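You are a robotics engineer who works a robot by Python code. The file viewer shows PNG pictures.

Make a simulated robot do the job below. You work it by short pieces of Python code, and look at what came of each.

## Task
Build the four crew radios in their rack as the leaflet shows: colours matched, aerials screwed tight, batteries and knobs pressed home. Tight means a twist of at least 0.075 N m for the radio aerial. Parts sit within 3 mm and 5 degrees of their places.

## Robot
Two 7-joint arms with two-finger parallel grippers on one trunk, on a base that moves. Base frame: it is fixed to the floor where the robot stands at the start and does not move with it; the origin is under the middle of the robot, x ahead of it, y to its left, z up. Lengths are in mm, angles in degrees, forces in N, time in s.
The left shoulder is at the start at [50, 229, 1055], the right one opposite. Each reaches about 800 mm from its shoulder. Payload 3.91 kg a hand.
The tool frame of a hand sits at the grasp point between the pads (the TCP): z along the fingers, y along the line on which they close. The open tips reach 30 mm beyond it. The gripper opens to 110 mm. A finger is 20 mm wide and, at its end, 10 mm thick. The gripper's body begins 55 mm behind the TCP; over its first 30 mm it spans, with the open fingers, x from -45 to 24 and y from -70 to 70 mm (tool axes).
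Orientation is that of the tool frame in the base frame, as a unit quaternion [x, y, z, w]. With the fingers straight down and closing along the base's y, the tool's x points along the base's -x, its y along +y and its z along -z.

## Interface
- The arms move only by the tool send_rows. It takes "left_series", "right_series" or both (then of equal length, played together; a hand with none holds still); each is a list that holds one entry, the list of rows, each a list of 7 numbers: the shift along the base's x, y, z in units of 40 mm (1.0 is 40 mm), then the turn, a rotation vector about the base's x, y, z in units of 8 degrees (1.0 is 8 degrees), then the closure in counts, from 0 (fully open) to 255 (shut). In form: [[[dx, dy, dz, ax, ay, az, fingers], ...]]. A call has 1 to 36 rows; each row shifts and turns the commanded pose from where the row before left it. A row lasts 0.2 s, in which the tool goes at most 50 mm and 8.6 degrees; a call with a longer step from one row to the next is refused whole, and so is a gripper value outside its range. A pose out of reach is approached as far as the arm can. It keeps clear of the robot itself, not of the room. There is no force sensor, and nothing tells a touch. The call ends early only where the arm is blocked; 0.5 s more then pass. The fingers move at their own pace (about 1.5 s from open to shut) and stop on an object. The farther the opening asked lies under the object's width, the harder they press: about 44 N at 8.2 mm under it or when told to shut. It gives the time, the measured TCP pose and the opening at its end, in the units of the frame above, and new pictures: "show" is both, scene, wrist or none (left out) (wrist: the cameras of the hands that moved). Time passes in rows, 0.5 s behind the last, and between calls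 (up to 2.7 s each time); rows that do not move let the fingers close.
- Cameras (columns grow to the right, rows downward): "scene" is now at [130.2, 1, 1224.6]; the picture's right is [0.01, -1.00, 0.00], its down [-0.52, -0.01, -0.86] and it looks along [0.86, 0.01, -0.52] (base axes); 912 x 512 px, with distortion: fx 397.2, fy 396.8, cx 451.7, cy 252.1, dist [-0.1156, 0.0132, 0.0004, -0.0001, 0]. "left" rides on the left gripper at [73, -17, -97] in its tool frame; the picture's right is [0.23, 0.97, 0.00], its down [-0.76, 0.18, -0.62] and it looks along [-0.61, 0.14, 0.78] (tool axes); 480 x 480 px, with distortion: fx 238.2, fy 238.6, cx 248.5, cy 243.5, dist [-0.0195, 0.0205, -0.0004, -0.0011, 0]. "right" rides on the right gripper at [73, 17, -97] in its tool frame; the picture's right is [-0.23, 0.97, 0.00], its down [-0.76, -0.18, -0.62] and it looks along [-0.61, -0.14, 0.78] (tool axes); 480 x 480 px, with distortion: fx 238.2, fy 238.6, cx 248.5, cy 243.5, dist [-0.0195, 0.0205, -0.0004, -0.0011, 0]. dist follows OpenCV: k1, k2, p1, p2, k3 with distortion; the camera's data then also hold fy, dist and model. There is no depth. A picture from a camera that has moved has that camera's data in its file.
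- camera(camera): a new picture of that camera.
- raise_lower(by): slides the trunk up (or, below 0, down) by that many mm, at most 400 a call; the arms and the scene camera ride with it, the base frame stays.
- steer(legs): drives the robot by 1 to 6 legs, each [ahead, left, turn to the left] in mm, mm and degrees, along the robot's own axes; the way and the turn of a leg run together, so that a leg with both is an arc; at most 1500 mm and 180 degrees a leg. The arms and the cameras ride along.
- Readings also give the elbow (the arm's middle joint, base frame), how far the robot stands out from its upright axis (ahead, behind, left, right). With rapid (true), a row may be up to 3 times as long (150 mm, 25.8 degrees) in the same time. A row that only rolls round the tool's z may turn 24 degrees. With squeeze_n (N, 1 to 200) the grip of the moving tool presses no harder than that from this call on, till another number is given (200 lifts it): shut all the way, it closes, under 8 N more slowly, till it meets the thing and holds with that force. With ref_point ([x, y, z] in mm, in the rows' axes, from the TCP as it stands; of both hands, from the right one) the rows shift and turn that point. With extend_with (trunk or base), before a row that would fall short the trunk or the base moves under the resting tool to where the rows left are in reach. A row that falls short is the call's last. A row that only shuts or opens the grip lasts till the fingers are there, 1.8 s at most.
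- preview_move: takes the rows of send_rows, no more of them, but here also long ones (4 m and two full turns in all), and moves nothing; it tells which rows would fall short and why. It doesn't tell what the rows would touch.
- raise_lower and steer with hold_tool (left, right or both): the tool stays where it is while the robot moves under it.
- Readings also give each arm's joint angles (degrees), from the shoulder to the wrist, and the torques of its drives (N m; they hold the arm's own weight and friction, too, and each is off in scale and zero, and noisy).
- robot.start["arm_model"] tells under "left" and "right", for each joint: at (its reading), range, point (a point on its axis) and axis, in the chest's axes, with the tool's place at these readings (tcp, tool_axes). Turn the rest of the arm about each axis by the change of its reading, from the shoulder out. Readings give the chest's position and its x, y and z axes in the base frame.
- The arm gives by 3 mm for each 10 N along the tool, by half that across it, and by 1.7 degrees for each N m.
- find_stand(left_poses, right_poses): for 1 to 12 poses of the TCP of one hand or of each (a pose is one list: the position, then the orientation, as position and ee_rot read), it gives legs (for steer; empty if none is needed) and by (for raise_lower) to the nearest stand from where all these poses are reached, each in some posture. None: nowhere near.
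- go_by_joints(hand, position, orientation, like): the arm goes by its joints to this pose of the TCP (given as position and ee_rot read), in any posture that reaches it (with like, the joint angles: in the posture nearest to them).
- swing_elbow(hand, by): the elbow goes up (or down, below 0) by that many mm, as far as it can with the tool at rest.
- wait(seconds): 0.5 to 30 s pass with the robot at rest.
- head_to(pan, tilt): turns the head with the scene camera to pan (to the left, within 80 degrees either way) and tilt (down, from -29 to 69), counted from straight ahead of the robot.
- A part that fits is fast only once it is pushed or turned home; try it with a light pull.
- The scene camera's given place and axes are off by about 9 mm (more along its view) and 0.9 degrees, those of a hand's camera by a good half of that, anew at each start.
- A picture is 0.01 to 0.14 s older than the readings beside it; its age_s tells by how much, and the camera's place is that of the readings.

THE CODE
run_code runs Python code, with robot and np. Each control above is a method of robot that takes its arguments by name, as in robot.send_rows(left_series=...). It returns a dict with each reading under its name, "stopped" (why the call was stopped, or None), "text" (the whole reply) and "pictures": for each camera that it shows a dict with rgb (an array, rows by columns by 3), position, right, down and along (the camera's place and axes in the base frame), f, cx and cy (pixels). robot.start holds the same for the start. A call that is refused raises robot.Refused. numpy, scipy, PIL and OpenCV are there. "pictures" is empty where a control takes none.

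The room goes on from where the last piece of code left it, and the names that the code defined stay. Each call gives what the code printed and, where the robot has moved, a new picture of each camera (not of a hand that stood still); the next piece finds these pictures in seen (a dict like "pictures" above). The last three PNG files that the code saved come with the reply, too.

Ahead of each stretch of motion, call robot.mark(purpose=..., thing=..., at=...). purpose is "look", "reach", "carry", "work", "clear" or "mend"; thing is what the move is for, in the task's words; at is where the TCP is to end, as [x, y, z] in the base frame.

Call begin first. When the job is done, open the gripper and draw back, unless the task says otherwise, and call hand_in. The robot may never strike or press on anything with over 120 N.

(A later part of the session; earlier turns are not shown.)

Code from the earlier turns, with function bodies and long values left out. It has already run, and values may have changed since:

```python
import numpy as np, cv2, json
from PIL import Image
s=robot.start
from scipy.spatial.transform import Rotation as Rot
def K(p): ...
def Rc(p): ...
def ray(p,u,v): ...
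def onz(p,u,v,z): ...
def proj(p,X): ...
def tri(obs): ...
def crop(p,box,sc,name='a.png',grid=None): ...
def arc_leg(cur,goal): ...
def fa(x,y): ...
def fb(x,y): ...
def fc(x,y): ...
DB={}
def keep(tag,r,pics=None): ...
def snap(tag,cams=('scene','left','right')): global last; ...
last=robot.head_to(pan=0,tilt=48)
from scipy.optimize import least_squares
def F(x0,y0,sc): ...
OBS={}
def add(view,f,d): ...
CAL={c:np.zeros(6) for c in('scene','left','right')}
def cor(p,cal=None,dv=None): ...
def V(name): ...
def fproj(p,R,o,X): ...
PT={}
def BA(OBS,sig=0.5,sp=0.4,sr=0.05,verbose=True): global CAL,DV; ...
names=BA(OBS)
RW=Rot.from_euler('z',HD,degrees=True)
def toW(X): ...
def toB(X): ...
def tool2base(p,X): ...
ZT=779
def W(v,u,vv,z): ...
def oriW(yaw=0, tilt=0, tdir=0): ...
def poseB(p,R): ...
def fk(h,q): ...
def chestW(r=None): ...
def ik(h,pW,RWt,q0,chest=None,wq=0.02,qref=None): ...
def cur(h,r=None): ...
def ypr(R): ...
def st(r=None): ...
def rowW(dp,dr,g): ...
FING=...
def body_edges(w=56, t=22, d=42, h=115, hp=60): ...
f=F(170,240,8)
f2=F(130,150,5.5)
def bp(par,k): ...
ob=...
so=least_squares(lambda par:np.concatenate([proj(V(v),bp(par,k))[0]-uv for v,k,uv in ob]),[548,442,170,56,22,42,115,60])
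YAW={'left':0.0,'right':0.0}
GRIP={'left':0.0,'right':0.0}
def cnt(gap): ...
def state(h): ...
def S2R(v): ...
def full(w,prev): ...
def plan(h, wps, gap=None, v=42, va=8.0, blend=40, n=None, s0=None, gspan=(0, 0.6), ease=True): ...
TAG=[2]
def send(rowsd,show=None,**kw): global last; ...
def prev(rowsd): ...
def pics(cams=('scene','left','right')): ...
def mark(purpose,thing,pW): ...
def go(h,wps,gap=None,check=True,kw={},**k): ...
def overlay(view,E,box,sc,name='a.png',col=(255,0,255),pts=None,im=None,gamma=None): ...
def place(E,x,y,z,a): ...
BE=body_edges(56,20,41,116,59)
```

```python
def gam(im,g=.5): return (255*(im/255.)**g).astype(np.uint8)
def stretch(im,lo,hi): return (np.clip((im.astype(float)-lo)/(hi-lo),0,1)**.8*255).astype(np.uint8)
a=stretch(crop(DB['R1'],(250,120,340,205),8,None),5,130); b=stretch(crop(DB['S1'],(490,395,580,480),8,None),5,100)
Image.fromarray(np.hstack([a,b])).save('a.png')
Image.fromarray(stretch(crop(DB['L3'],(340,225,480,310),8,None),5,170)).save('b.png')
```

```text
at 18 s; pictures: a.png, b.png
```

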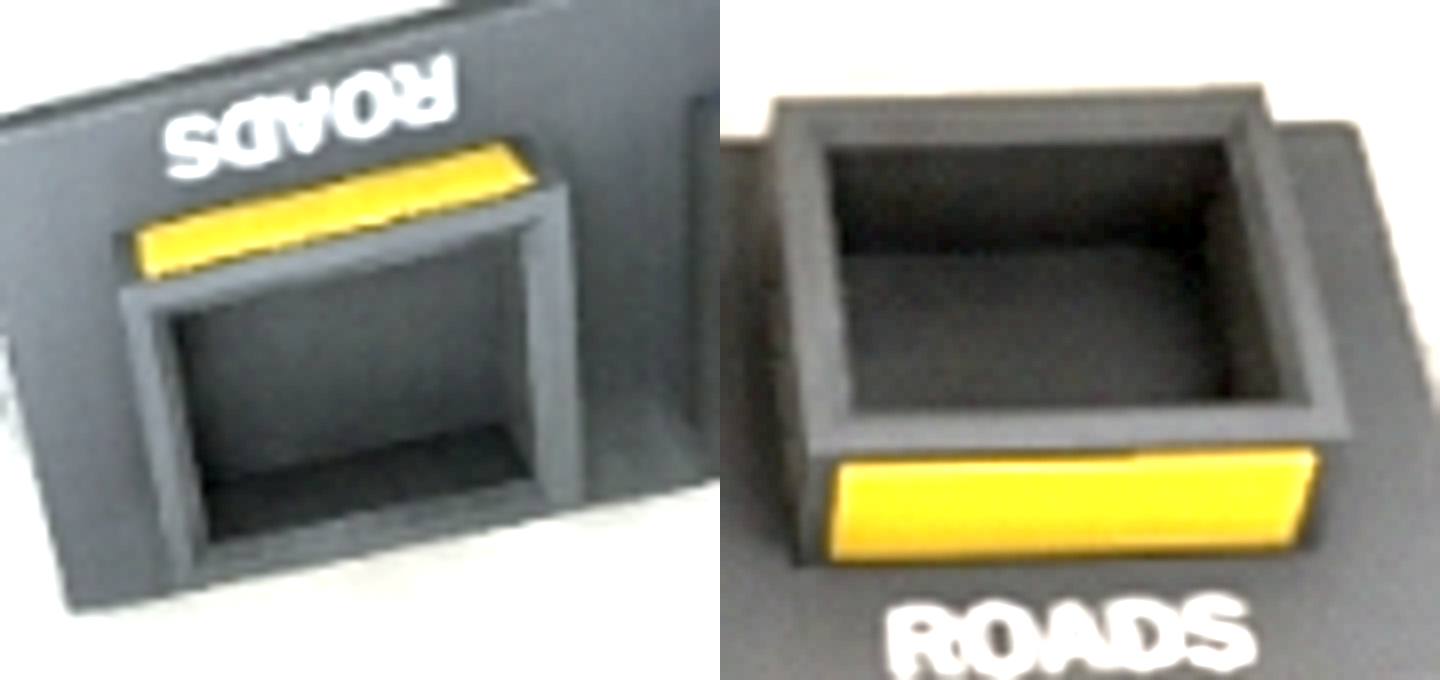

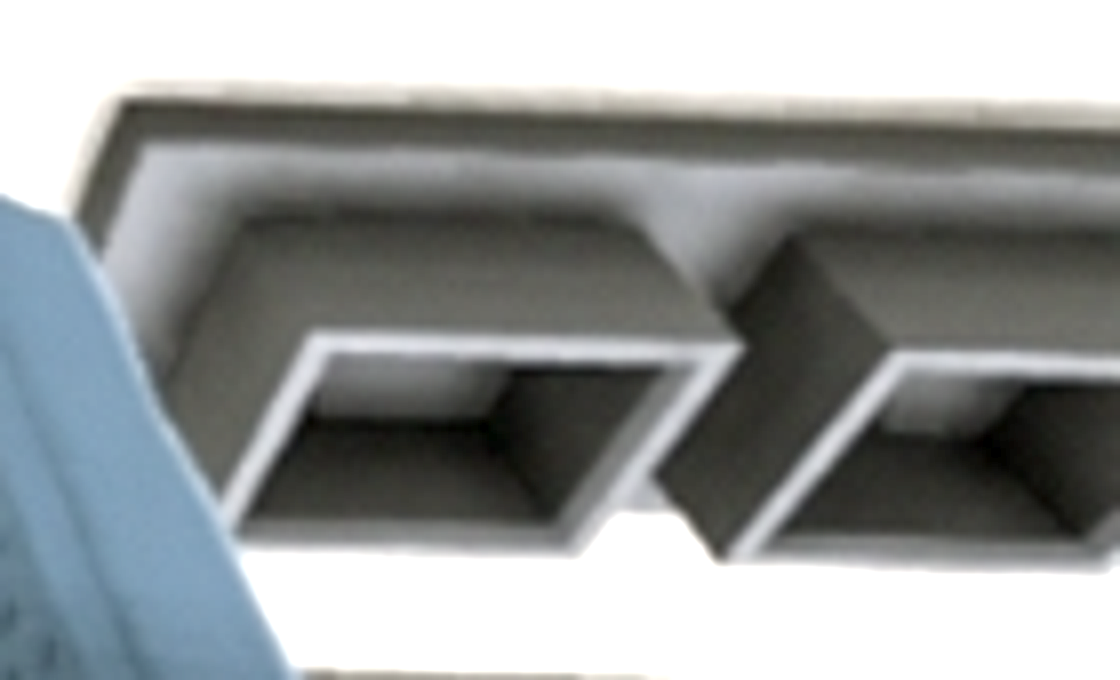

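```python
src=r'''
from scipy.ndimage import map_coordinates, gaussian_filter
from scipy.spatial import cKDTree
class Rec(dict):
    log=None
    def __getitem__(s,k):
        if s.log is not None: s.log.add(k)
        return dict.__getitem__(s,k)
if 'PAR' not in globals(): PAR=Rec(); PRI={}; OBJ={}; SEE={}; BLK={}; MASK={}
RWm=RW.as_matrix()
def par(k,v,sg=None,force=False):
    if k not in PAR or force:
        PAR[k]=float(v); PRI[k]=(float(v),sg if sg else 50.)
def rv(a): return cv2.Rodrigues(np.radians(np.array(a,float)))[0]
SIX=('x','y','z','a','b','c')
def six(n): return np.array([PAR[n+'.'+k] for k in SIX])
def vpar(v):
    for k in SIX: par(v+'.'+k,0,.45 if k in'xyz' else .06)
def tool(h,tag):
    v=h[0].upper()+str(tag); vpar(v); d=six(v)
    p=next(DB[c+str(tag)] for c in 'SLR' if c+str(tag) in DB)
    key='tool'+h
    if key not in p: p[key]=(RWm.T@Rot.from_quat(p[h[0]+'q']).as_matrix(),toW(p[h[0]+'p']))
    R,t=p[key]; return rv(d[3:])@R,t+d[:3]
def cam(v):
    p=DB[v]; vpar(v)
    if 'R0' not in p: p['R0']=RWm.T@Rc(p); p['o0']=toW(p['position']); p['piv']=p['o0'] if p['cam']=='scene' else toW(p['tcp'])
    c=six('cal'+v[0]); d=six(v); D=rv(d[3:])
    return D@p['R0']@rv(c[3:]), D@(p['o0']+p['R0']@c[:3]-p['piv'])+p['piv']+d[:3]
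def pj(v,X):
    R,o=cam(v); u=fproj(DB[v],R,o,np.atleast_2d(X)); c=np.array([DB[v]['cx'],DB[v]['cy']])
    return c+(u-c)*(1+PAR['cal'+v[0]+'.f']/100)
def rayW(v,u,w):
    R,o=cam(v); p=DB[v]; c=np.array([p['cx'],p['cy']]); uv=c+(np.array([u,w])-c)/(1+PAR['cal'+v[0]+'.f']/100)
    x=cv2.undistortPointsIter(uv.reshape(1,1,2),K(p),np.array(p['dist']),None,None,(3,100,1e-10))[0,0]
    d=R@np.r_[x,1]; return o,d/np.linalg.norm(d)
def WZ(v,u,w,z):
    o,d=rayW(v,u,w); return o+d*(z-o[2])/d[2]
def triW(obs):
    A=np.zeros((3,3));b=np.zeros(3)
    for v,u,w in obs:
        o,d=rayW(v,u,w);M=np.eye(3)-np.outer(d,d);A+=M;b+=M@o
    X=np.linalg.solve(A,b); return X,[np.round(pj(v,X)[0]-[u,w],1) for v,u,w in obs]
class G:
    def __init__(s): s.E=[]; s.k=[]; s.occ=[]
    def seg(s,a,b): s.E.append((*a,0,*b,0)); s.k.append(0)
    def loop(s,*P):
        for i in range(len(P)): s.seg(P[i],P[(i+1)%len(P)])
    def rect(s,x0,x1,y0,y1,z): s.loop((x0,y0,z),(x1,y0,z),(x1,y1,z),(x0,y1,z))
    def rectx(s,x,y0,y1,z0,z1): s.loop((x,y0,z0),(x,y1,z0),(x,y1,z1),(x,y0,z1))
    def box(s,x0,x1,y0,y1,z0,z1,top=True,bot=True,side=True,occ=True):
        if top: s.rect(x0,x1,y0,y1,z1)
        if bot: s.rect(x0,x1,y0,y1,z0)
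        if side:
            for x in(x0,x1):
                for y in(y0,y1): s.seg((x,y,z0),(x,y,z1))
        if occ: s.occ.append(('b',x0,x1,y0,y1,z0,z1))
    def circ(s,x,y,z,r): s.E.append((x,y,z,r)*2); s.k.append(1)
    def cyl(s,x,y,z0,z1,r0,r1=None,top=True,bot=True,occ=True):
        r1=r0 if r1 is None else r1
        s.E.append((x,y,z0,r0,x,y,z1,r1)); s.k.append(2)
        if top: s.circ(x,y,z1,r1)
        if bot: s.circ(x,y,z0,r0)
        if occ: s.occ.append(('c',x,y,z0,z1,r0,r1))
def tagof(v): return int(v[1:])
def opose(n,v):
    o=OBJ[n]; d=six(n); R=rv([d[3],d[4],0])@rv([0,0,d[5]]); t=d[:3]
    pa=o.get('parent')
    if pa in('left','right'):
        Rp,tp=tool(pa,tagof(v)); Rp=Rp@np.diag([-1.,1,-1]); return Rp@R,tp+Rp@t
    if pa: 
        Rp,tp=opose(pa,v); return Rp@R,tp+Rp@t
    if o.get('table'): t=t+[0,0,PAR['ZT']]
    return R,t
def obj(n,geom,pose,sg,parent=None,table=False):
    OBJ[n]=dict(geom=geom,parent=parent,table=table)
    for k,v_,s_ in zip(SIX,pose,sg): par(n+'.'+k,v_,s_,force=True)
def hidden(o,X,occ,sh=.45):
    H=np.zeros(len(X),bool); D=X-o; L=np.linalg.norm(D,axis=1)
    for q in occ:
        if q[0]=='b':
            lo=np.array(q[1::2])+sh; hi=np.array(q[2::2])-sh
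            if (hi<=lo).any(): continue
            with np.errstate(all='ignore'): a=(lo-o)/D; b=(hi-o)/D
            t0=np.minimum(a,b).max(1); t1=np.maximum(a,b).min(1); H|=(t0<t1)&(t0<1)&(t1>0)
        else:
            _,x,y,z0,z1,r0,r1=q; ns=1 if abs(r0-r1)<.3 else 5
            for i in range(ns):
                za=z0+(z1-z0)*i/ns+(sh*.5 if i==0 else 0); zb=z0+(z1-z0)*(i+1)/ns-(sh*.5 if i==ns-1 else 0); r=min(r0+(r1-r0)*i/ns,r0+(r1-r0)*(i+1)/ns)-sh*.5
                e=o[:2]-[x,y]; A=(D[:,:2]**2).sum(1)+1e-12; B=D[:,:2]@e; dis=B*B-A*(e@e-r*r); sq=np.sqrt(np.maximum(dis,0))
                a=(za-o[2])/D[:,2]; b=(zb-o[2])/D[:,2]
                t0=np.maximum((-B-sq)/A,np.minimum(a,b)); t1=np.minimum((-B+sq)/A,np.maximum(a,b)); H|=(dis>0)&(t0<t1)&(t0<1)&(t1>0)
    return H
def hand_occ(g,own):
    g=g/2; o=[]
    for sy in(-1,1):
        for (x,y0,y1,z0,z1) in((11,g-.4,g+11.5,-5,31),(13,g-.4,g+20,-58,0)):
            ys=sorted((sy*y0,sy*y1)); o.append(('b',-x,x,ys[0],ys[1],z0,z1))
    o.append(('b',-47,26,-80,80,-130,-52))
    if not own: o+= [('b',20,105,-50,50,-135,-65),('c',0,0,-240,-85,50,50)]
    return o
def locs(Eg,ei,t,th):
    A=Eg[ei,:4]*(1-t[:,None])+Eg[ei,4:]*t[:,None]
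    return A[:,:3]+A[:,3:]*np.c_[np.cos(th),np.sin(th),0*th]
def samples(v,names,step=2.0):
    Rc_,o=cam(v); out={}; p=DB[v]; Hh,Ww=p['rgb'].shape[:2]; gs={n:OBJ[n]['geom']() for n in names}; ps={n:opose(n,v) for n in names}
    for n in names:
        g=gs[n]; R,t=ps[n]; Eg=np.array(g.E,float).reshape(-1,8); ol=R.T@(o-t); ei=[];tt=[];th=[];grp=[]
        for i,(e_,k) in enumerate(zip(Eg,g.k)):
            dist=np.linalg.norm(e_[:3]-ol); sc=p['f']/dist
            if k==0:
                ends=(np.array([e_[:3],e_[4:7]])@R.T+t-o)@Rc_
                if ends[:,2].max()<10: continue
                L=np.linalg.norm(np.diff(ends[:,:2]/np.maximum(ends[:,2:],20),axis=0))*p['f']; L=min(L,900)
                if L<4: continue
                m=max(1,int((L-3)/step)); a=(1.5+(np.arange(m)+.5)*(L-3)/m)/L; ei+=[i]*m; tt+=list(a); th+=[0]*m; grp+=[2*i]*m
            elif k==1:
                m=max(12,int(2*np.pi*e_[3]*sc/1.5)); ei+=[i]*m; tt+=[0]*m; th+=list(np.arange(m)*2*np.pi/m); grp+=[2*i]*m
            else:
                dxy=ol[:2]-e_[:2]; dd=np.linalg.norm(dxy); a0=np.arctan2(dxy[1],dxy[0]); sl=(e_[7]-e_[3])/(e_[6]-e_[2]); rr=e_[3]+sl*(ol[2]-e_[2])
                if dd<=abs(rr): continue
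                L=abs(e_[6]-e_[2])*sc*dd/dist
                if L<3: continue
                m=max(1,int((L-2)/step))
                for j,sgn in enumerate((-1,1)): ei+=[i]*m; tt+=list((1+(np.arange(m)+.5)*(L-2)/m)/L); th+=[a0+sgn*np.arccos(rr/dd)]*m; grp+=[2*i+j]*m
        if not ei: continue
        ei=np.array(ei);tt=np.array(tt,float);th=np.array(th,float);grp=np.array(grp); kk=np.array(g.k)[ei]
        X=locs(Eg,ei,tt,th)@R.T+t; X2=locs(Eg,ei,tt+np.where(kk==1,0,1e-3),th+np.where(kk==1,1e-3,0))@R.T+t
        c=(X-o)@Rc_; ok=(c[:,2]>15)&(np.hypot(c[:,0],c[:,1])<1.75*c[:,2]); u=pj(v,X); tg=pj(v,X2)-u; tg/=np.linalg.norm(tg,axis=1)[:,None]+1e-12
        ok&=(u[:,0]>4)&(u[:,0]<Ww-5)&(u[:,1]>4)&(u[:,1]<Hh-5)
        for m_ in names:
            Rm,tm=ps[m_]; ok&=~hidden(Rm.T@(o-tm),(X-tm)@Rm,gs[m_].occ,.45 if m_==n else -.3)
        for h in('left','right'):
            Rm,tm=tool(h,tagof(v)); gp=p.get(h+'gap',110)
            ok&=~hidden(Rm.T@(o-tm),(X-tm)@Rm,hand_occ(gp,p['cam']==h),0)
        for mk in MASK.get(v,[]): ok&=~((u[:,0]>mk[0])&(u[:,0]<mk[2])&(u[:,1]>mk[1])&(u[:,1]<mk[3]))
        out[n]=dict(ei=ei[ok],t=tt[ok],th=th[ok],grp=grp[ok],u=u[ok],tg=tg[ok])
    return out
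def search(v,names,k=3.0,thr=4.0,sep=2.0,only=None):
    S_=samples(v,names); p=DB[v]
    if 'fl' not in p: p['fl']=[gaussian_filter(p['rgb'][...,c].astype(float),.4) for c in range(3)]
    if not S_: return
    U=np.vstack([S_[n]['u'] for n in S_]); TG=np.vstack([S_[n]['tg'] for n in S_]); ID=np.concatenate([S_[n]['grp']+1000*i for i,n in enumerate(S_)])
    if not len(U): return
    bad=np.zeros(len(U),bool)
    for a,b in cKDTree(U).query_pairs(sep+.6):
        if ID[a]!=ID[b]:
            dn=abs((U[a]-U[b])@[-TG[a,1],TG[a,0]])
            if dn<sep and (dn>.35 or abs(TG[a]@TG[b])<.9): bad[a]=bad[b]=True
    i0=0
    for n,d in S_.items():
        m=len(d['u']); b=bad[i0:i0+m]; i0+=m
        if only and n not in only: continue
        BLK.pop((v,n),None)
        if m==0: continue
        nr=np.c_[-d['tg'][:,1],d['tg'][:,0]]; ss=np.arange(-k-1,k+1.01,.25)
        Q=d['u'][:,None,None]+ss[None,:,None,None]*nr[:,None,None]+np.array([-.8,0,.8])[None,None,:,None]*d['tg'][:,None,None]
        pr=np.stack([map_coordinates(f,[Q[...,1],Q[...,0]],order=1,mode='nearest').mean(2) for f in p['fl']],-1)
        gr=pr[:,4:]-pr[:,:-4]; mg=np.sqrt((gr**2).mean(-1)); s2=ss[2:-2]; mg=gaussian_filter(mg,(0,1.2))
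        pk=np.zeros_like(mg,bool); pk[:,1:-1]=(mg[:,1:-1]>=mg[:,:-2])&(mg[:,1:-1]>mg[:,2:])
        sc=np.where(pk&(mg>thr),np.sqrt(mg)*np.exp(-.5*(s2/(k*.6))**2),0); j=np.clip(sc.argmax(1),1,len(s2)-2); ar=np.arange(m); ok=(sc.max(1)>0)&~b
        y0,y1,y2=mg[ar,j-1],mg[ar,j],mg[ar,j+1]; off=s2[j]+.25*np.clip(.5*(y0-y2)/(y0-2*y1+y2-1e-9),-1,1)
        pol=np.sign(gr[ar,j].sum(-1))*np.minimum(y1/60,1.5)
        if ok.sum()<2: continue
        gcount=np.bincount(d['grp'][ok],minlength=d['grp'].max()+1)[d['grp']]
        sg=np.sqrt(.3**2+(2.5/np.maximum(y1,1))**2)*np.sqrt(np.maximum(1,gcount/5))
        BLK[(v,n)]=dict(ei=d['ei'][ok],t=d['t'][ok],th=d['th'][ok],nr=nr[ok],uf=(d['u']+off[:,None]*nr)[ok],sg=sg[ok],pol=pol[ok])
def bres(key):
    b=BLK[key]
    if 'fn' in b: return b['fn']()
    v,n=key; R,t=opose(n,v); Eg=np.array(OBJ[n]['geom']().E,float)
    u=pj(v,locs(Eg,b['ei'],b['t'],b['th'])@R.T+t)
    return ((u-b['uf'])*b['nr']).sum(1)-PAR['bias'+v[0]]*b['pol']
def solve(keys,free=None,it=3,c=.6):
    global COV,CN
    deps={}
    for k in keys:
        PAR.log=set(); bres(k); deps[k]=PAR.log; PAR.log=None
    ns=sorted(x for x in set().union(*deps.values()) if PRI[x][1]>2e-3 and (free is None or free(x))); ix={x:i for i,x in enumerate(ns)}
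    for _ in range(it):
        H=np.diag([1/PRI[x][1]**2 for x in ns]); g=np.array([(PAR[x]-PRI[x][0])/PRI[x][1]**2 for x in ns])
        for k in keys:
            ds=[x for x in deps[k] if x in ix]
            if not ds: continue
            r0=bres(k); J=[]
            for x in ds:
                v0=PAR[x]; PAR[x]=v0+1e-3; J.append((bres(k)-r0)/1e-3); PAR[x]=v0
            J=np.array(J).T; w=1/(1+(r0/BLK[k].get('c',c))**2)/BLK[k]['sg']**2; ii=[ix[x] for x in ds]
            H[np.ix_(ii,ii)]+=J.T@(w[:,None]*J); g[ii]+=J.T@(w*r0)
        dx=np.linalg.solve(H,-g)
        for x,d in zip(ns,dx): PAR[x]=PAR[x]+d
    COV=np.linalg.inv(H); CN=ix
def show(*pre):
    for p_ in pre: print(p_,' '.join('%s=%.2f%s'%(x[len(p_):].lstrip('.'),PAR[x],'(%.2f)'%np.sqrt(COV[CN[x],CN[x]]) if x in CN else '') for x in PAR if (x==p_ or x.startswith(p_+'.')) and PRI[x][1]>2e-3))
def stats(keys): print(' '.join('%s/%s:%d,%.2f'%(k[0],k[1],len(bres(k)),np.median(abs(bres(k)))*1.48) for k in keys if 'fn' not in BLK[k]))
def draw(v,names=None,around=None,sc=None,box=None,size=700,g=1.0,found=False,pad=12,lohi=None):
    names=names or SEE[v]; S_=samples(v,names,1.0)
    if box is None:
        U=np.vstack([S_[n]['u'] for n in (around or names) if n in S_]); c=(U.min(0)+U.max(0))/2; h=(U.max(0)-U.min(0)).max()/2+pad
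        box=(int(c[0]-h),int(c[1]-h),int(c[0]-h)+int(2*h),int(c[1]-h)+int(2*h))
    sc=sc or size/(box[2]-box[0]); im=crop(DB[v],box,sc+1e-6,None)
    im=stretch(im,*lohi) if lohi else gam(im,g)
    for n in S_:
        for u in S_[n]['u']: cv2.circle(im,tuple(int(x) for x in (u-box[:2]+.5)*sc*16),14,(255,0,255),-1,cv2.LINE_AA,4)
        if found and (v,n) in BLK:
            for u in BLK[(v,n)]['uf']: cv2.circle(im,tuple(int(x) for x in (u-box[:2]+.5)*sc*16),14,(0,255,255),-1,cv2.LINE_AA,4)
    cv2.putText(im,'%s %d,%d x%.2f'%(v,box[0],box[1],sc),(4,14),0,.5,(255,120,0),1); return im
def save(ims,name='a.png'):
    if not isinstance(ims,(list,tuple)): ims=[ims]
    h=max(i.shape[0] for i in ims); Image.fromarray(np.hstack([np.pad(i,((0,h-i.shape[0]),(0,4),(0,0))) for i in ims])).save(name)
'''
open('eng.py','w').write(src); exec(src)
_keep=keep
def keep(tag,r,pics=None):
    _keep(tag,r,pics)
    for c in (pics or r['pictures']):
        q=DB[c[0].upper()+str(tag)]; q['leftgap']=r['left_finger_gap']; q['rightgap']=r['right_finger_gap']
for v in('S3','L3'): DB[v]['leftgap']=88.3
for c,cn in zip('SLR',('scene','left','right')):
    for k,v_,sg in zip(SIX,CAL[cn],[4,4,7,.6,.6,.6] if c=='S' else [3,3,6,.35,.35,.35]): par('cal%s.%s'%(c,k),0,sg); PAR['cal%s.%s'%(c,k)]=v_
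    par('cal%s.f'%c,0,.15); par('bias'+c,0,.2)
par('ZT',779,5)
for k,v_ in dict(px=46.3,py=208.5,pz=13,bx=4,ox=29,oy=36.5,bz=40,ix=21.5,iy=29,ch=3.5,pitch=100,ly=33,lz0=15,lz1=38).items(): par('rk.'+k,v_,3)
def g_rack():
    P=lambda k:PAR['rk.'+k]; g=G(); g.box(-P('px'),P('px'),-P('py'),P('py'),0,P('pz'),side=False,bot=False)
    bx,ox,oy,bz,ix,iy,ch,pz=[P(k) for k in('bx','ox','oy','bz','ix','iy','ch','pz')]
    for i in(-1.5,-.5,.5,1.5):
        y=i*P('pitch'); g.box(bx-ox,bx+ox,y-oy,y+oy,pz,bz,bot=False,side=False,occ=False); g.rect(bx-ix,bx+ix,y-iy,y+iy,bz-ch)
        g.occ+=[('b',bx-ox,bx-ix,y-oy,y+oy,pz,bz-ch),('b',bx+ix,bx+ox,y-oy,y+oy,pz,bz-ch),('b',bx-ox,bx+ox,y-oy,y-iy,pz,bz-ch),('b',bx-ox,bx+ox,y+iy,y+oy,pz,bz-ch),
                ('b',bx-ox,bx-ix-ch,y-oy,y+oy,pz,bz),('b',bx+ix+ch,bx+ox,y-oy,y+oy,pz,bz),('b',bx-ox,bx+ox,y-oy,y-iy-ch,pz,bz),('b',bx-ox,bx+ox,y+iy+ch,y+oy,pz,bz)]
        g.rectx(bx-ox-.1,y-P('ly'),y+P('ly'),P('lz0'),P('lz1'))
    return g
obj('rack',g_rack,[392,68.3,0,0,0,0],[5,5,1e-3,1e-3,1e-3,1],table=True)
for k,v_ in dict(w=56,t=20,d=41,h=116,hp=59,ay=18,ky=-18,ah=8,kh=9,ar=3,kr=3,pw=23,p0=13.5,p1=27.5).items(): par('bd.'+k,v_,3)
def g_body():
    P=lambda k:PAR['bd.'+k]; g=G(); w,t,d,h,hp=P('w')/2,P('t')/2,P('d'),P('h'),P('hp')
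    g.box(-t,t,-w,w,0,h,bot=False,side=False); g.occ.append(('b',0,d-t,-w,w,0,hp)); g.rect(-t,d-t,-w,w,0)
    for y in(-w,w): g.seg((-t,y,0),(-t,y,h)); g.seg((t,y,hp),(t,y,h)); g.seg((d-t,y,0),(d-t,y,hp)); g.seg((t,y,hp),(d-t,y,hp))
    g.seg((d-t,-w,hp),(d-t,w,hp))
    g.cyl(0,P('ay'),h,h+P('ah'),P('ar'),bot=False); g.cyl(0,P('ky'),h,h+P('kh'),P('kr'),bot=False)
    return g
obj('green0',g_body,[550.5,438.5,0,0,0,169.1],[10,10,1e-3,1e-3,1e-3,5],table=True)
# picked points and fingertip corners as further observations
def ptblock(k,v,uv): BLK[(v,'pt:'+k)]=dict(fn=lambda:pj(v,np.array([PAR['pt.%s.%s'%(k,a)] for a in 'xyz']))[0]-uv,sg=.45,c=1.)
for k in names:
    for a,v_ in zip('xyz',toW(PT[k])): par('pt.%s.%s'%(k,a),v_,100)
    for v,uv in OBS[k].items(): ptblock(k,v,np.array(uv))
par('fing.x',10,.7); par('fing.z',30,.7); par('fing.g',0,.3)
def fblock(i,v,uv,sg):
    def fn():
        R,t=tool(DB[v]['cam'],tagof(v)); return pj(v,R@[sg[0]*PAR['fing.x'],sg[1]*(DB[v]['gap']/2+PAR['fing.g']),PAR['fing.z']]+t)[0]-uv
    BLK[(v,'f%d'%i)]=dict(fn=fn,sg=.7,c=1.5)
for i,(v,uv,sg) in enumerate(FING): fblock(i,v,np.array(uv),sg)
for v in('S1','S2','S3','L1','L2','L3'): SEE[v]=['rack','green0']
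for v in('R1','R2'): SEE[v]=['rack']
MASK['S2']=MASK['S3']=[(418,372,502,512)]
import time; t0=time.time()
for k_ in(4,3,2,1.5):
    for v in SEE: search(v,SEE[v],k_)
    solve(list(BLK),it=2,c=k_/3)
print(time.time()-t0); show('calS','calL','calR','biasS','biasL','biasR','ZT','rack','rk','bd','green0','fing','L3','S3'); stats(BLK)
save([draw('L3',around=['green0'],size=480),draw('S1',box=(400,390,600,490),size=900,g=.6)])
```

```text
10.339339971542358
calS x=-0.47(0.63) y=5.07(0.90) z=0.91(1.01) a=-0.19(0.07) b=0.01(0.06) c=1.13(0.06) f=0.05(0.11)
calL x=1.79(0.30) y=-4.05(0.51) z=-11.60(0.88) a=-0.40(0.07) b=0.01(0.06) c=-0.22(0.06) f=-0.21(0.12)
calR x=1.11(0.31) y=2.76(0.53) z=2.84(0.89) a=-0.39(0.09) b=-0.11(0.07) c=0.16(0.07) f=-0.06(0.13)
biasS =-0.23(0.05)
biasL =-0.05(0.04)
biasR =-0.27(0.05)
ZT =781.78(0.94)
rack x=391.40(0.40) y=68.78(0.28) c=-0.00(0.06)
rk px=47.87(0.10) py=208.94(0.21) pz=11.71(0.36) bx=3.25(0.10) ox=28.86(0.04) oy=37.00(0.05) bz=42.08(0.36) ix=21.97(0.05) iy=29.64(0.05) ch=2.66(0.08) pitch=99.80(0.09) ly=32.22(0.07) lz0=16.35(0.40) lz1=41.76(0.39)
bd w=56.71(0.20) t=18.59(0.15) d=39.89(0.18) h=116.11(0.39) hp=59.70(0.28) ay=18.16(0.24) ky=-17.78(0.16) ah=5.32(0.36) kh=7.97(0.28) ar=3.81(0.17) kr=2.91(0.11) pw=23.00 p0=13.50 p1=27.50
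green0 x=552.11(0.44) y=438.04(0.40) c=169.39(0.21)
fing x=9.52(0.18) z=29.79(0.65) g=0.37(0.23)
L3 x=0.12(0.43) y=-0.45(0.40) z=-0.51(0.37) a=0.04(0.05) b=0.04(0.05) c=-0.07(0.04)
S3 x=0.23(0.38) y=0.08(0.36) z=0.18(0.34) a=-0.01(0.04) b=-0.00(0.04) c=0.04(0.04)
S1/rack:1257,0.28 S1/green0:100,0.28 S2/rack:805,0.27 S2/green0:98,0.19 S3/rack:801,0.33 S3/green0:98,0.17 L1/rack:1000,0.26 L2/rack:690,0.17 L2/green0:36,0.31 L3/rack:285,0.26 L3/green0:191,0.23 R1/rack:816,0.33 R2/rack:782,0.23
at 18 s; pictures: a.png
```

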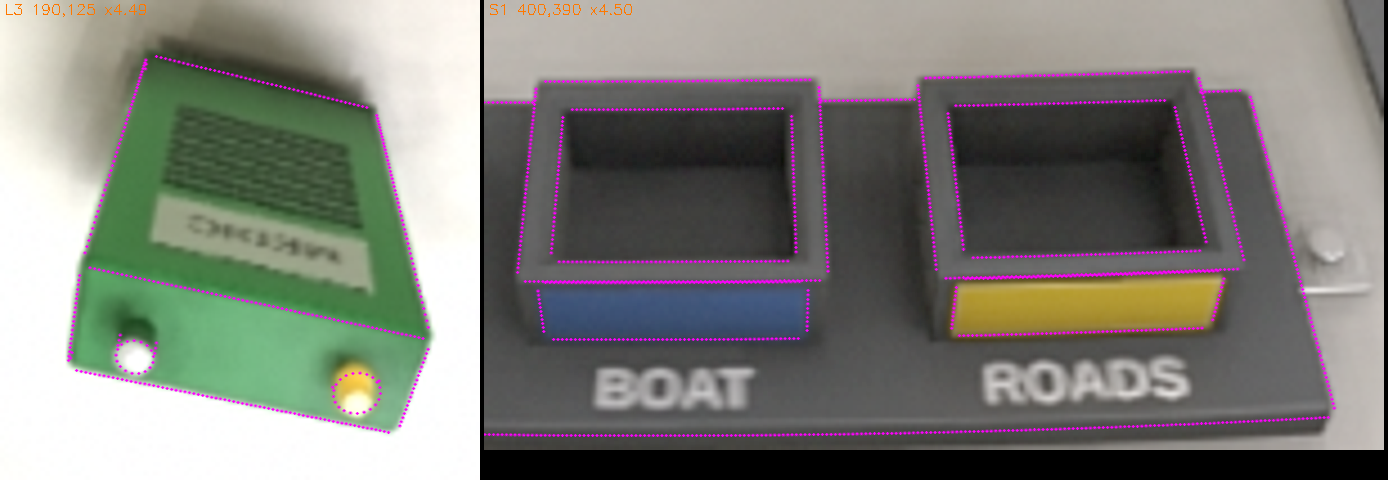

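```python
def grip(h,gap=0,N=None):
    kw={} if N is None else dict(squeeze_n=N)
    send({h:[[0,0,0,0,0,0,cnt(gap)]]},**kw); print(h,'gap',last[h+'_finger_gap'],state(h))
go('left',[(552.1,438.0,890,169.4)],gap=72,v=25,gspan=(.3,1))
grip('left',0,30)
t=pics(('scene','left'))
```

```text
left 5 rows; at [549.31 436.94 889.7  169.03   0.14  -0.08] err [-2.79 -1.06 -0.3  -0.37  0.14 -0.08] gap 71.9 q [72.0, 42.5, -98.5, 44.1, -84.3, 66.1, -9.7]
left gap 57.5 [549.39 437.   889.6  169.39   0.03  -0.11]
pictures 4
at 20 s; pictures: scene, left
```

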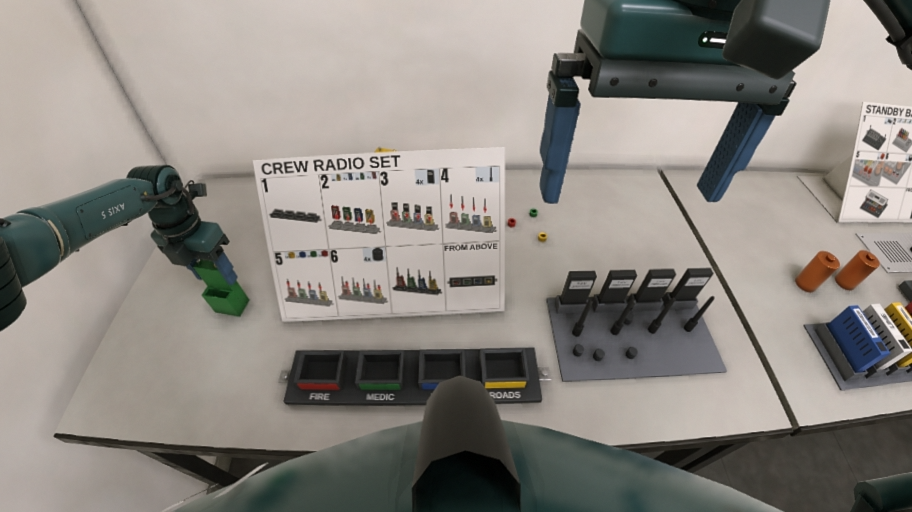

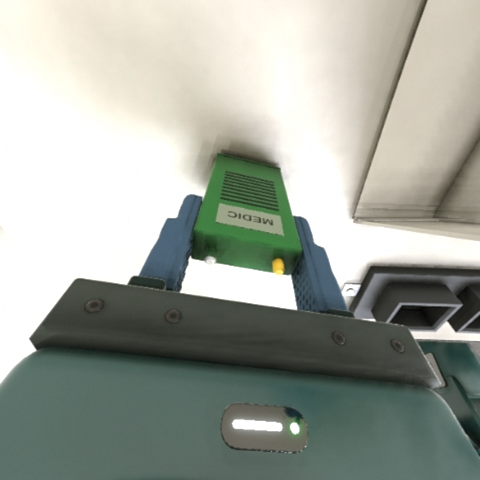

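```python
def heldfrom(n,src,h,tag,geom=None,sg=(2,1,2,1,1,1)):
    v=h[0].upper()+str(tag); R,t=opose(src,v); Rp,tp=tool(h,tag); Rp=Rp@np.diag([-1.,1,-1]); Rl=Rp.T@R; tl=Rp.T@(t-tp)
    z=Rl[:,2]; ab=np.degrees([-z[1],z[0]]); c=np.degrees(Rot.from_matrix(rv([*ab,0]).T@Rl).as_rotvec()[2])
    obj(n,geom or OBJ[src]['geom'],[*tl,*ab,c],sg,parent=h)
def fit(views,free,ks=(3,2,1.5),extra=(),only=None):
    for v,ns in views.items(): SEE[v]=ns
    fr=lambda x:any(x==f or x.startswith(f+'.') for f in list(free)+list(views))
    for k_ in ks:
        for v in views: search(v,SEE[v],k_,only=only)
        keys=[k for k in BLK if k[0] in views or k[0] in extra]
        solve(keys,fr,it=2,c=k_/3)
    stats([k for k in keys if k[0] in views]); show(*free,*views)
heldfrom('greenH','green0','left',4)
fit({'L4':['rack','greenH'],'S4':['rack','greenH']},['greenH'])
print(opose('greenH','L4')[1])
save([draw('L4',around=['greenH'],size=700)])
```

```text
L4/rack:114,0.31 L4/greenH:192,0.51 S4/rack:901,0.33 S4/greenH:65,0.16
greenH x=-2.28(0.22) y=-0.02(0.16) z=-107.92(0.22) a=0.33(0.11) b=-0.20(0.14) c=0.71(0.24)
L4 x=0.25(0.24) y=0.06(0.21) z=0.07(0.22) a=-0.02(0.04) b=0.02(0.05) c=-0.07(0.04)
S4 x=0.14(0.35) y=-0.06(0.35) z=0.24(0.29) a=-0.01(0.03) b=0.00(0.03) c=0.05(0.02)
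[551.91 436.42 781.76]
at 20 s; pictures: a.png
```

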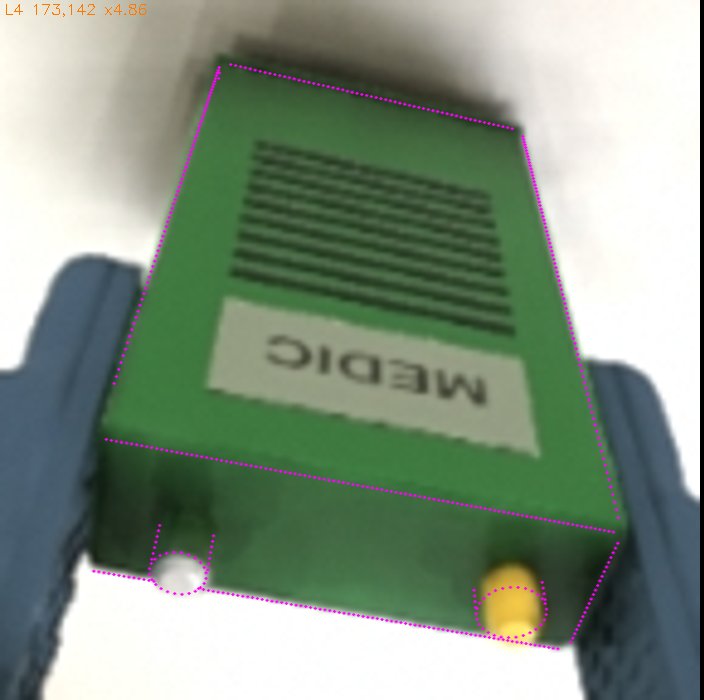

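```python
def bay(i):
    R,t=opose('rack','S4'); y=dict(red=1.5,green=.5,blue=-.5,yellow=-1.5)[i]*PAR['rk.pitch']
    return R@[PAR['rk.bx']-(PAR['bd.d']-PAR['bd.t'])/2,y,PAR['rk.pz']]+t
print(bay('green'))
tg=bay('green')+[2.3,0,108]
mark('carry','green radio body',tg)
go('left',[(549.4,437,970,169.4),(430,380,975,115),(tg[0],tg[1],985,0),(tg[0],tg[1],943,-.4)],blend=[50,80,35],v=38)
t=pics(('scene','left'))
fit({f'L{t}':['rack','greenH'],f'S{t}':['rack','greenH']},['greenH'],ks=(4,3,2,1.5))
print(opose('greenH',f'L{t}')[1]-bay('green'))
save([draw(f'L{t}',around=['greenH'],size=700,pad=40,g=.7),draw(f'S{t}',around=['greenH'],size=600,pad=25,g=.7)])
```

```text
[383.99 118.68 793.49]
left 26 rows; at [388.47 118.62 943.2   -0.14  -0.26   0.02] err [ 2.17 -0.06  0.2   0.26 -0.26  0.02] gap 57.5 q [83.9, 34.7, -109.2, 109.3, -102.6, 70.6, -102.9]
pictures 5
L5/rack:1266,0.28 L5/greenH:162,0.51 S5/rack:590,0.35 S5/greenH:13,0.17
greenH x=-0.36(0.15) y=-0.45(0.13) z=-107.63(0.31) a=-0.04(0.10) b=-0.73(0.11) c=-0.20(0.25)
L5 x=-0.56(0.13) y=0.28(0.11) z=-0.36(0.08) a=0.00(0.04) b=0.10(0.05) c=-0.03(0.02)
S5 x=0.23(0.36) y=0.06(0.37) z=0.13(0.32) a=-0.00(0.03) b=-0.00(0.03) c=0.02(0.03)
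[ 2.89 -0.19 41.72]
at 26 s; pictures: scene, left, a.png
```

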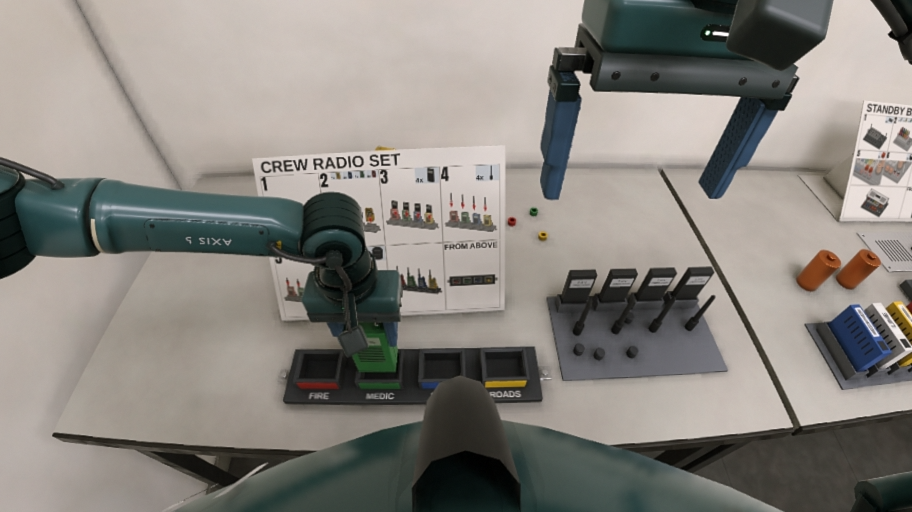

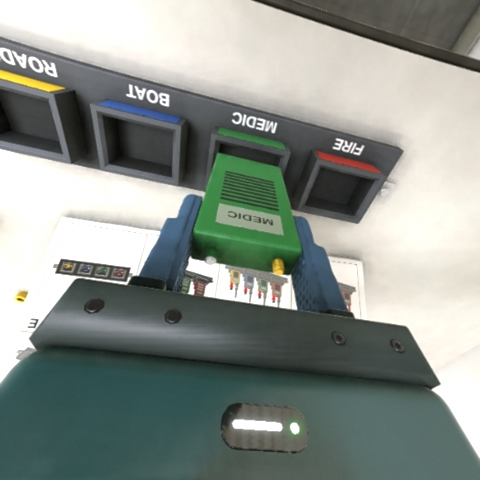

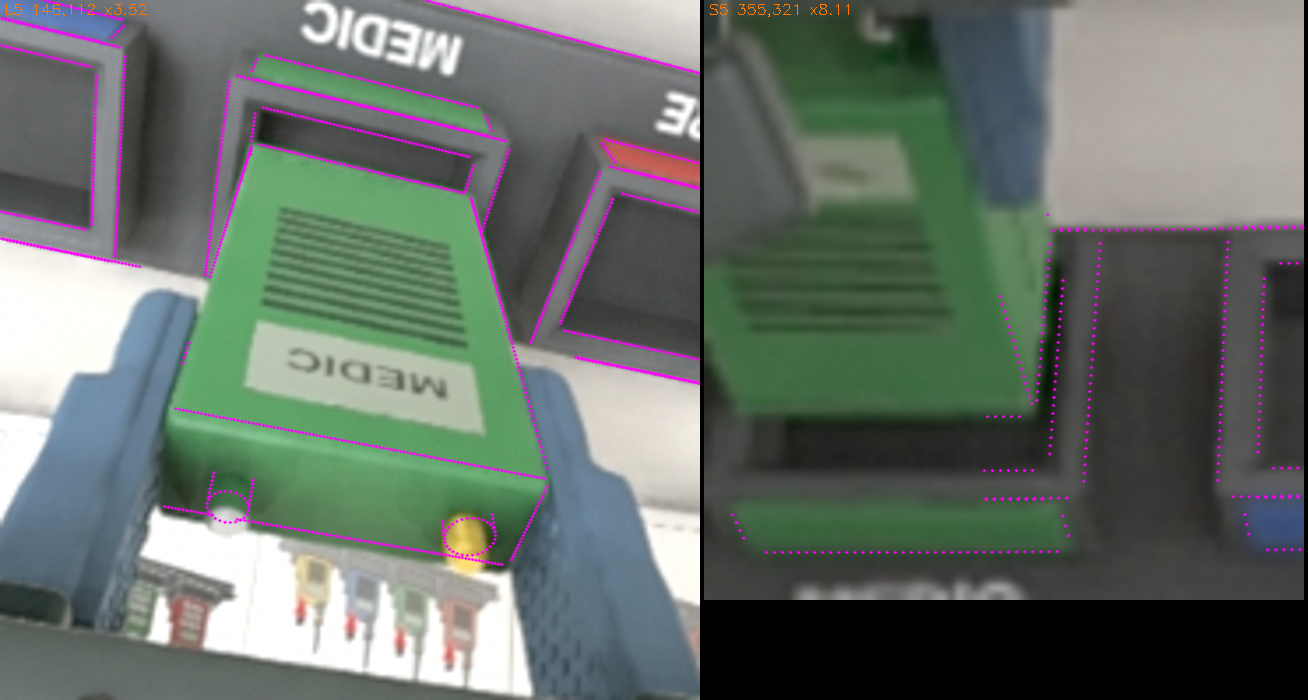

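```python
CMD={'left':np.array([388.9,118.8,944.5,-0.1,0,0]),'right':state('right')}
def go(h,wps,gap=None,check=True,kw={},rel=False,**k):
    # wps in table axes; planned from the commanded pose. rel: wps are offsets from it
    if rel: wps=[CMD[h]+np.r_[w,np.zeros(6-len(w))] for w in wps]
    rows,Q=plan(h,wps,gap,s0=CMD[h],**k)
    if check:
        t=prev({h:rows})[0]
        if 'every row' not in t: print('NOT SENT',t); return False
    ok=send({h:rows},**kw); CMD[h]=Q[-1].copy(); YAW[h]=Q[-1][3]
    print(h,len(rows),'rows; at',state(h),'err',state(h)-Q[-1],'gap',last[h+'_finger_gap'],'q',last[h+'_joint angles'],'tq',last[h+'_joint torques']); return ok
go('left',[(-2.7,.2,-8,.3),(-2.7,.2,-44,.3)],rel=True,v=9,blend=4)
t=pics(('scene','left'))
fit({f'L{t}':['rack','greenH'],f'S{t}':['rack','greenH']},['greenH'],ks=(3,2,1.5))
print(opose('greenH',f'L{t}')[1]-bay('green'))
```

```text
left 7 rows; at [385.85 118.64 904.    -0.14  -0.15   0.06] err [-0.35 -0.36  3.5  -0.34 -0.15  0.06] gap 57.5 q [79.3, 33.2, -111.2, 105.7, -107.0, 67.0, -102.6] tq [8.71, 0.8, 1.96, 0.61, -0.07, -0.42, -0.2]
pictures 6
L6/rack:1223,0.47 L6/greenH:164,0.34 S6/rack:530,0.35
greenH x=-3.94(0.47) y=-1.84(0.20) z=-107.44(0.23) a=-0.52(0.13) b=1.42(0.27) c=0.09(0.28)
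L6 x=0.22(0.09) y=1.12(0.08) z=-0.91(0.06) a=0.07(0.03) b=-0.01(0.05) c=-0.02(0.02)
S6 x=0.30(0.37) y=-0.05(0.37) z=-0.05(0.33) a=0.00(0.03) b=-0.01(0.03) c=-0.01(0.04)
[-2.13 -0.49  2.17]
at 28 s; pictures: scene, left
```

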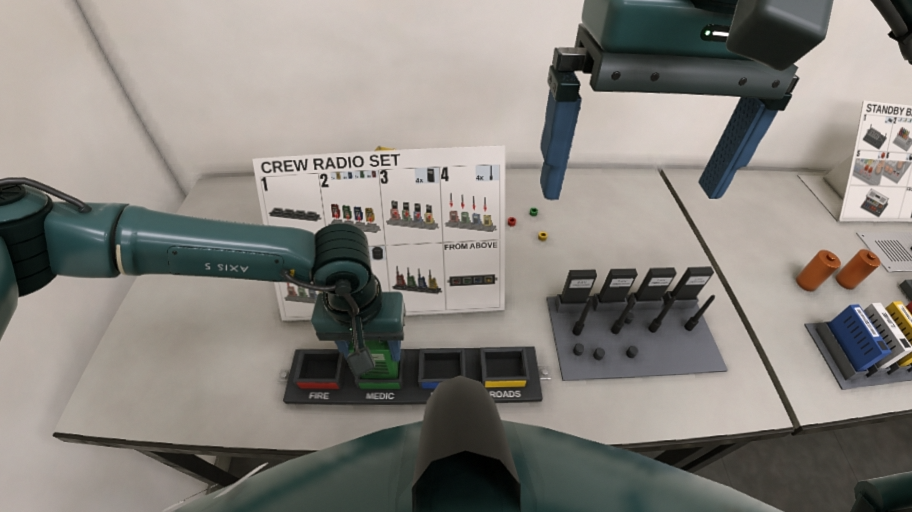

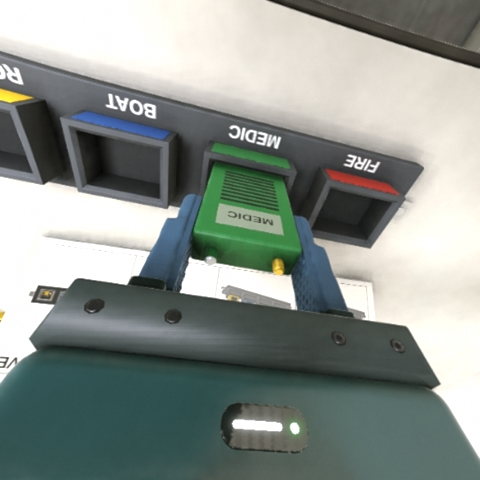

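```python
par('rk.fz',14,3)
for k,v_ in dict(ly=21.5,l0=82,l1=101).items(): par('bd.'+k,v_,3)
PAR['bd.ar']=3.2;PAR['bd.ah']=7
_gr=g_rack
def g_rack():
    g=_gr(); P=lambda k:PAR['rk.'+k]
    for i in(-1.5,-.5,.5,1.5):
        y=i*P('pitch'); g.rect(P('bx')-P('ix'),P('bx')+P('ix'),y-P('iy'),y+P('iy'),P('fz'))
    return g
OBJ['rack']['geom']=g_rack
def g_body():
    P=lambda k:PAR['bd.'+k]; g=G(); w,t,d,h,hp=P('w')/2,P('t')/2,P('d'),P('h'),P('hp')
    g.box(-t,t,-w,w,0,h,bot=False,side=False); g.occ.append(('b',0,d-t,-w,w,0,hp)); g.rect(-t,d-t,-w,w,0)
    for y in(-w,w): g.seg((-t,y,0),(-t,y,h)); g.seg((t,y,hp),(t,y,h)); g.seg((d-t,y,0),(d-t,y,hp)); g.seg((t,y,hp),(d-t,y,hp))
    g.seg((d-t,-w,hp),(d-t,w,hp))
    g.cyl(0,P('ay'),h,h+P('ah'),P('ar'),bot=False,top=False); g.cyl(0,P('ky'),h,h+P('kh'),P('kr'),bot=False,top=False)
    g.rectx(-t-.1,-P('ly'),P('ly'),P('l0'),P('l1'))
    return g
for n_ in('green0','greenH'): OBJ[n_]['geom']=g_body
obj('greenH',g_body,[-1.5,0,-107.7,0,0,0],(2,1,2,1,1,1),parent='left')
f=F(173,142,4.86)
R_,t_=opose('greenH','L4')
for xy in((226,296),(521,358),(207,387),(541,459)):
    o,d=rayW('L4',*f(*xy)); ol=R_.T@(o-t_); dl=R_.T@d; print(ol+dl*(-9.4-ol[0])/dl[0])
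```

```text
[ -9.4  -19.14  81.07]
[-9.4  20.14 81.09]
[ -9.4  -19.19 101.93]
[ -9.4   20.32 103.11]
at 28 s; pictures: none, as the robot has not moved
```

```python
for k,v_ in dict(ly=19.8,l0=81,l1=102.5).items(): PAR['bd.'+k]=v_
obj('greenH4',g_body,[-2.3,0,-107.7,0,0,0],(2,1,2,1,1,1),parent='left')
for v in('L4','S4'): BLK.pop((v,'greenH'),None); SEE[v]=['rack','greenH4']
for v in('S4','S5','S6'): MASK[v]=[(418,372,502,512)]
def gfit(ks=(2,1.5),views=None):
    for k_ in ks:
        for v in (views or SEE): search(v,SEE[v],k_)
        solve(list(BLK),it=2,c=k_/3)
    show('calS','calL','calR','biasS','biasL','biasR','ZT','fing')
gfit((3,2,1.5)); show('rack','rk','bd','green0','greenH','greenH4','L3','L4','L5','L6'); stats(BLK)
print(opose('greenH','L6')[1]-bay('green'))
save([draw('L6',box=(50,100,310,290),size=1100,g=.7)])
```

```text
calS x=-0.30(0.56) y=3.03(0.82) z=1.68(0.96) a=-0.34(0.06) b=0.02(0.05) c=1.12(0.05) f=-0.03(0.11)
calL x=2.06(0.25) y=-4.15(0.45) z=-11.83(0.69) a=-0.41(0.06) b=-0.01(0.05) c=-0.22(0.05) f=-0.23(0.11)
calR x=1.23(0.31) y=2.99(0.50) z=2.24(0.82) a=-0.38(0.09) b=-0.15(0.07) c=0.15(0.06) f=-0.01(0.13)
biasS =-0.27(0.04)
biasL =0.03(0.03)
biasR =-0.18(0.05)
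ZT =782.03(0.75)
fing x=9.54(0.18) z=29.75(0.60) g=0.48(0.22)
rack x=391.02(0.30) y=68.46(0.22) c=0.01(0.06)
rk px=48.34(0.07) py=208.99(0.17) pz=11.73(0.32) bx=3.59(0.07) ox=29.00(0.04) oy=36.92(0.04) bz=42.22(0.33) ix=21.87(0.03) iy=29.66(0.04) ch=2.64(0.06) pitch=99.79(0.08) ly=32.14(0.05) lz0=16.75(0.35) lz1=41.41(0.37) fz=12.76(0.34)
bd w=57.20(0.14) t=18.37(0.11) d=39.85(0.16) h=115.93(0.36) hp=59.48(0.26) ay=17.46(0.09) ky=-17.77(0.10) ah=7.94(3.00) kh=9.01(3.00) ar=2.91(0.04) kr=2.14(0.07) pw=23.00 p0=13.50 p1=27.50 ly=19.42(0.07) l0=81.96(0.38) l1=103.66(0.38)
green0 x=552.12(0.33) y=437.66(0.31) c=169.07(0.19)
greenH x=-0.79(0.29) y=-0.10(0.21) z=-107.27(0.74) a=0.06(0.09) b=-0.26(0.13) c=-0.10(0.21)
greenH4 x=-1.92(0.29) y=0.21(0.23) z=-107.24(0.74) a=-0.05(0.11) b=-0.63(0.13) c=-0.04(0.21)
L3 x=0.00(0.35) y=-0.45(0.32) z=-0.17(0.30) a=0.03(0.04) b=0.02(0.05) c=-0.05(0.04)
L4 x=0.17(0.35) y=-0.20(0.32) z=0.16(0.30) a=-0.03(0.05) b=0.01(0.06) c=-0.02(0.04)
L5 x=-0.66(0.26) y=-0.05(0.24) z=-0.12(0.23) a=-0.03(0.04) b=0.04(0.05) c=-0.03(0.03)
L6 x=0.17(0.27) y=0.70(0.23) z=-0.69(0.23) a=0.05(0.04) b=-0.04(0.05) c=0.03(0.03)
S1/rack:890,0.20 S1/green0:97,0.28 S2/rack:818,0.27 S2/green0:93,0.15 S3/rack:827,0.28 S3/green0:91,0.13 L1/rack:1018,0.25 L2/rack:695,0.19 L2/green0:35,0.34 L3/rack:231,0.24 L3/green0:218,0.42 R1/rack:874,0.24 R2/rack:804,0.25 L4/rack:155,0.25 L4/greenH4:262,0.31 S4/rack:827,0.27 S4/greenH4:68,0.19 L5/rack:1119,0.30 L5/greenH:207,0.66 S5/rack:511,0.32 S5/greenH:12,0.14 L6/rack:1022,0.22 L6/greenH:218,0.63 S6/rack:454,0.31
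[1.17 1.11 2.27]
at 28 s; pictures: a.png
```

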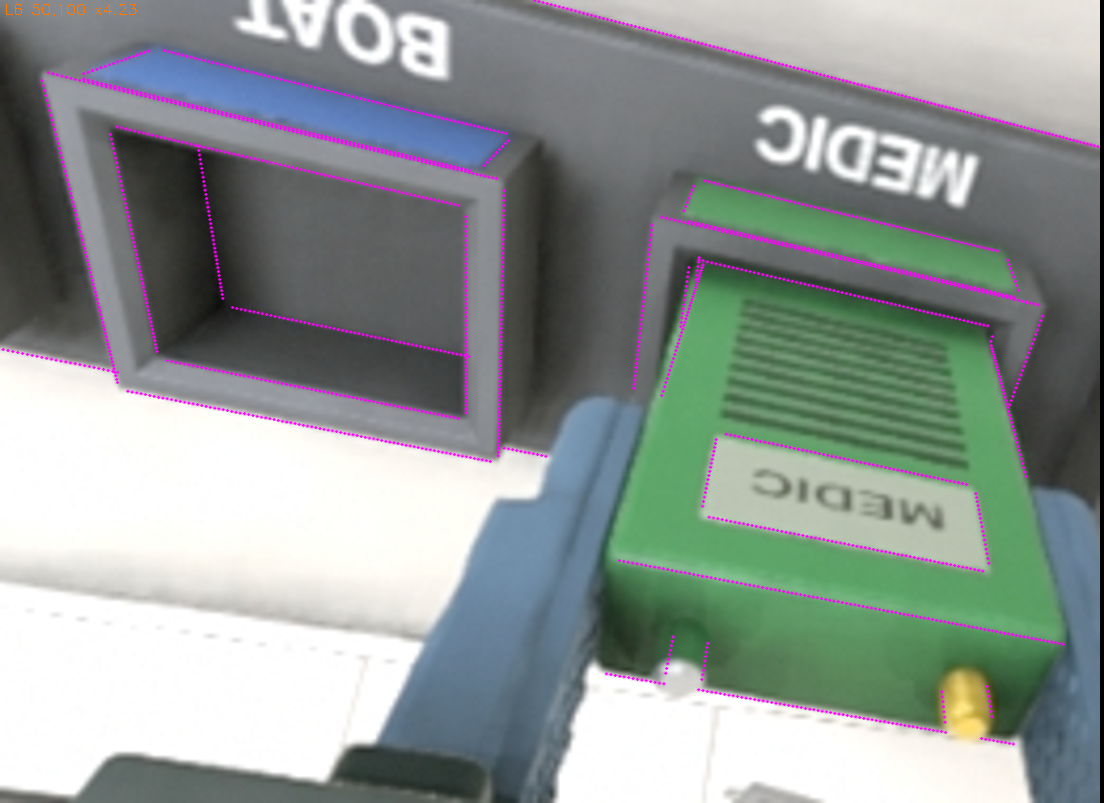

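```python
obj('red0',g_body,[821,-17,0,0,0,-100],[20,20,1e-3,1e-3,1e-3,20],table=True)
obj('yel0',g_body,[876,139,0,0,0,170],[20,20,1e-3,1e-3,1e-3,20],table=True)
f=F(405,100,12)
def Lp(k):
    w,t,d,h,hp=[PAR['bd.'+x] for x in('w','t','d','h','hp')]
    return np.array(dict(pbL=(d-t/2,w/2,0),pbR=(d-t/2,-w/2,0),fbL=(-t/2,w/2,0),fbR=(-t/2,-w/2,0),ftL=(-t/2,w/2,h),ftR=(-t/2,-w/2,h),btR=(t/2,-w/2,h),btL=(t/2,w/2,h),ptR=(d-t/2,-w/2,hp),ptL=(d-t/2,w/2,hp),ks=(0,-17.8,h+9),st=(0,17.6,h+8))[k])
def cornerfit(n,ob):
    for i,(v,k,uv) in enumerate(ob):
        def fn(v=v,k=k,uv=uv):
            R,t=opose(n,v); return pj(v,R@Lp(k)+t)[0]-uv
        BLK[(v,'tmp%d'%i)]=dict(fn=fn,sg=.5,c=30)
    keys=[k for k in BLK if k[1].startswith('tmp')]; solve(keys,lambda x:x.startswith(n+'.'),it=6); show(n); print([bres(k).round(1) for k in keys])
    for k in keys: BLK.pop(k)
cornerfit('red0',[('S0','fbR',f(480,692)),('S0','pbR',f(580,718)),('S0','pbL',f(712,678)),('S0','ptL',f(712,484)),('S0','ftR',f(470,298)),('S0','btL',f(657,268)),('S0','ks',f(518,262)),('S0','st',f(614,244))])
cornerfit('yel0',[('S0','pbR',f(206,538)),('S0','pbL',f(280,574)),('S0','fbL',f(392,550)),('S0','ptR',f(192,354)),('S0','ftL',f(384,186)),('S0','btR',f(245,167)),('S0','ks',f(288,142)),('S2','ks',F(245,135,4.6)(618,54))])
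save([draw('S0',['red0','yel0'],box=(410,100,480,170),size=500),draw('L2',['red0','yel0'],box=(145,255,245,305),size=800)])
```

```text
red0 x=827.29(1.75) y=-15.17(1.61) c=-92.55(1.93)
[array([ 0.1, -0. ]), array([-0.3,  0.2]), array([ 0.1, -0.2]), array([ 0.1, -0.5]), array([ 0.1, -0. ]), array([0.2, 0.4]), array([0.2, 0.2]), array([-0.4,  0.2])]
yel0 x=882.55(1.16) y=144.54(1.01) c=162.91(1.68)
[array([-0.2, -0.4]), array([0.3, 0.1]), array([0.2, 0.4]), array([ 0.2, -0.2]), array([-0.2,  0.4]), array([ 0.1, -0.1]), array([-0.2, -0.2]), array([-0. ,  0.1])]
at 28 s; pictures: a.png
```

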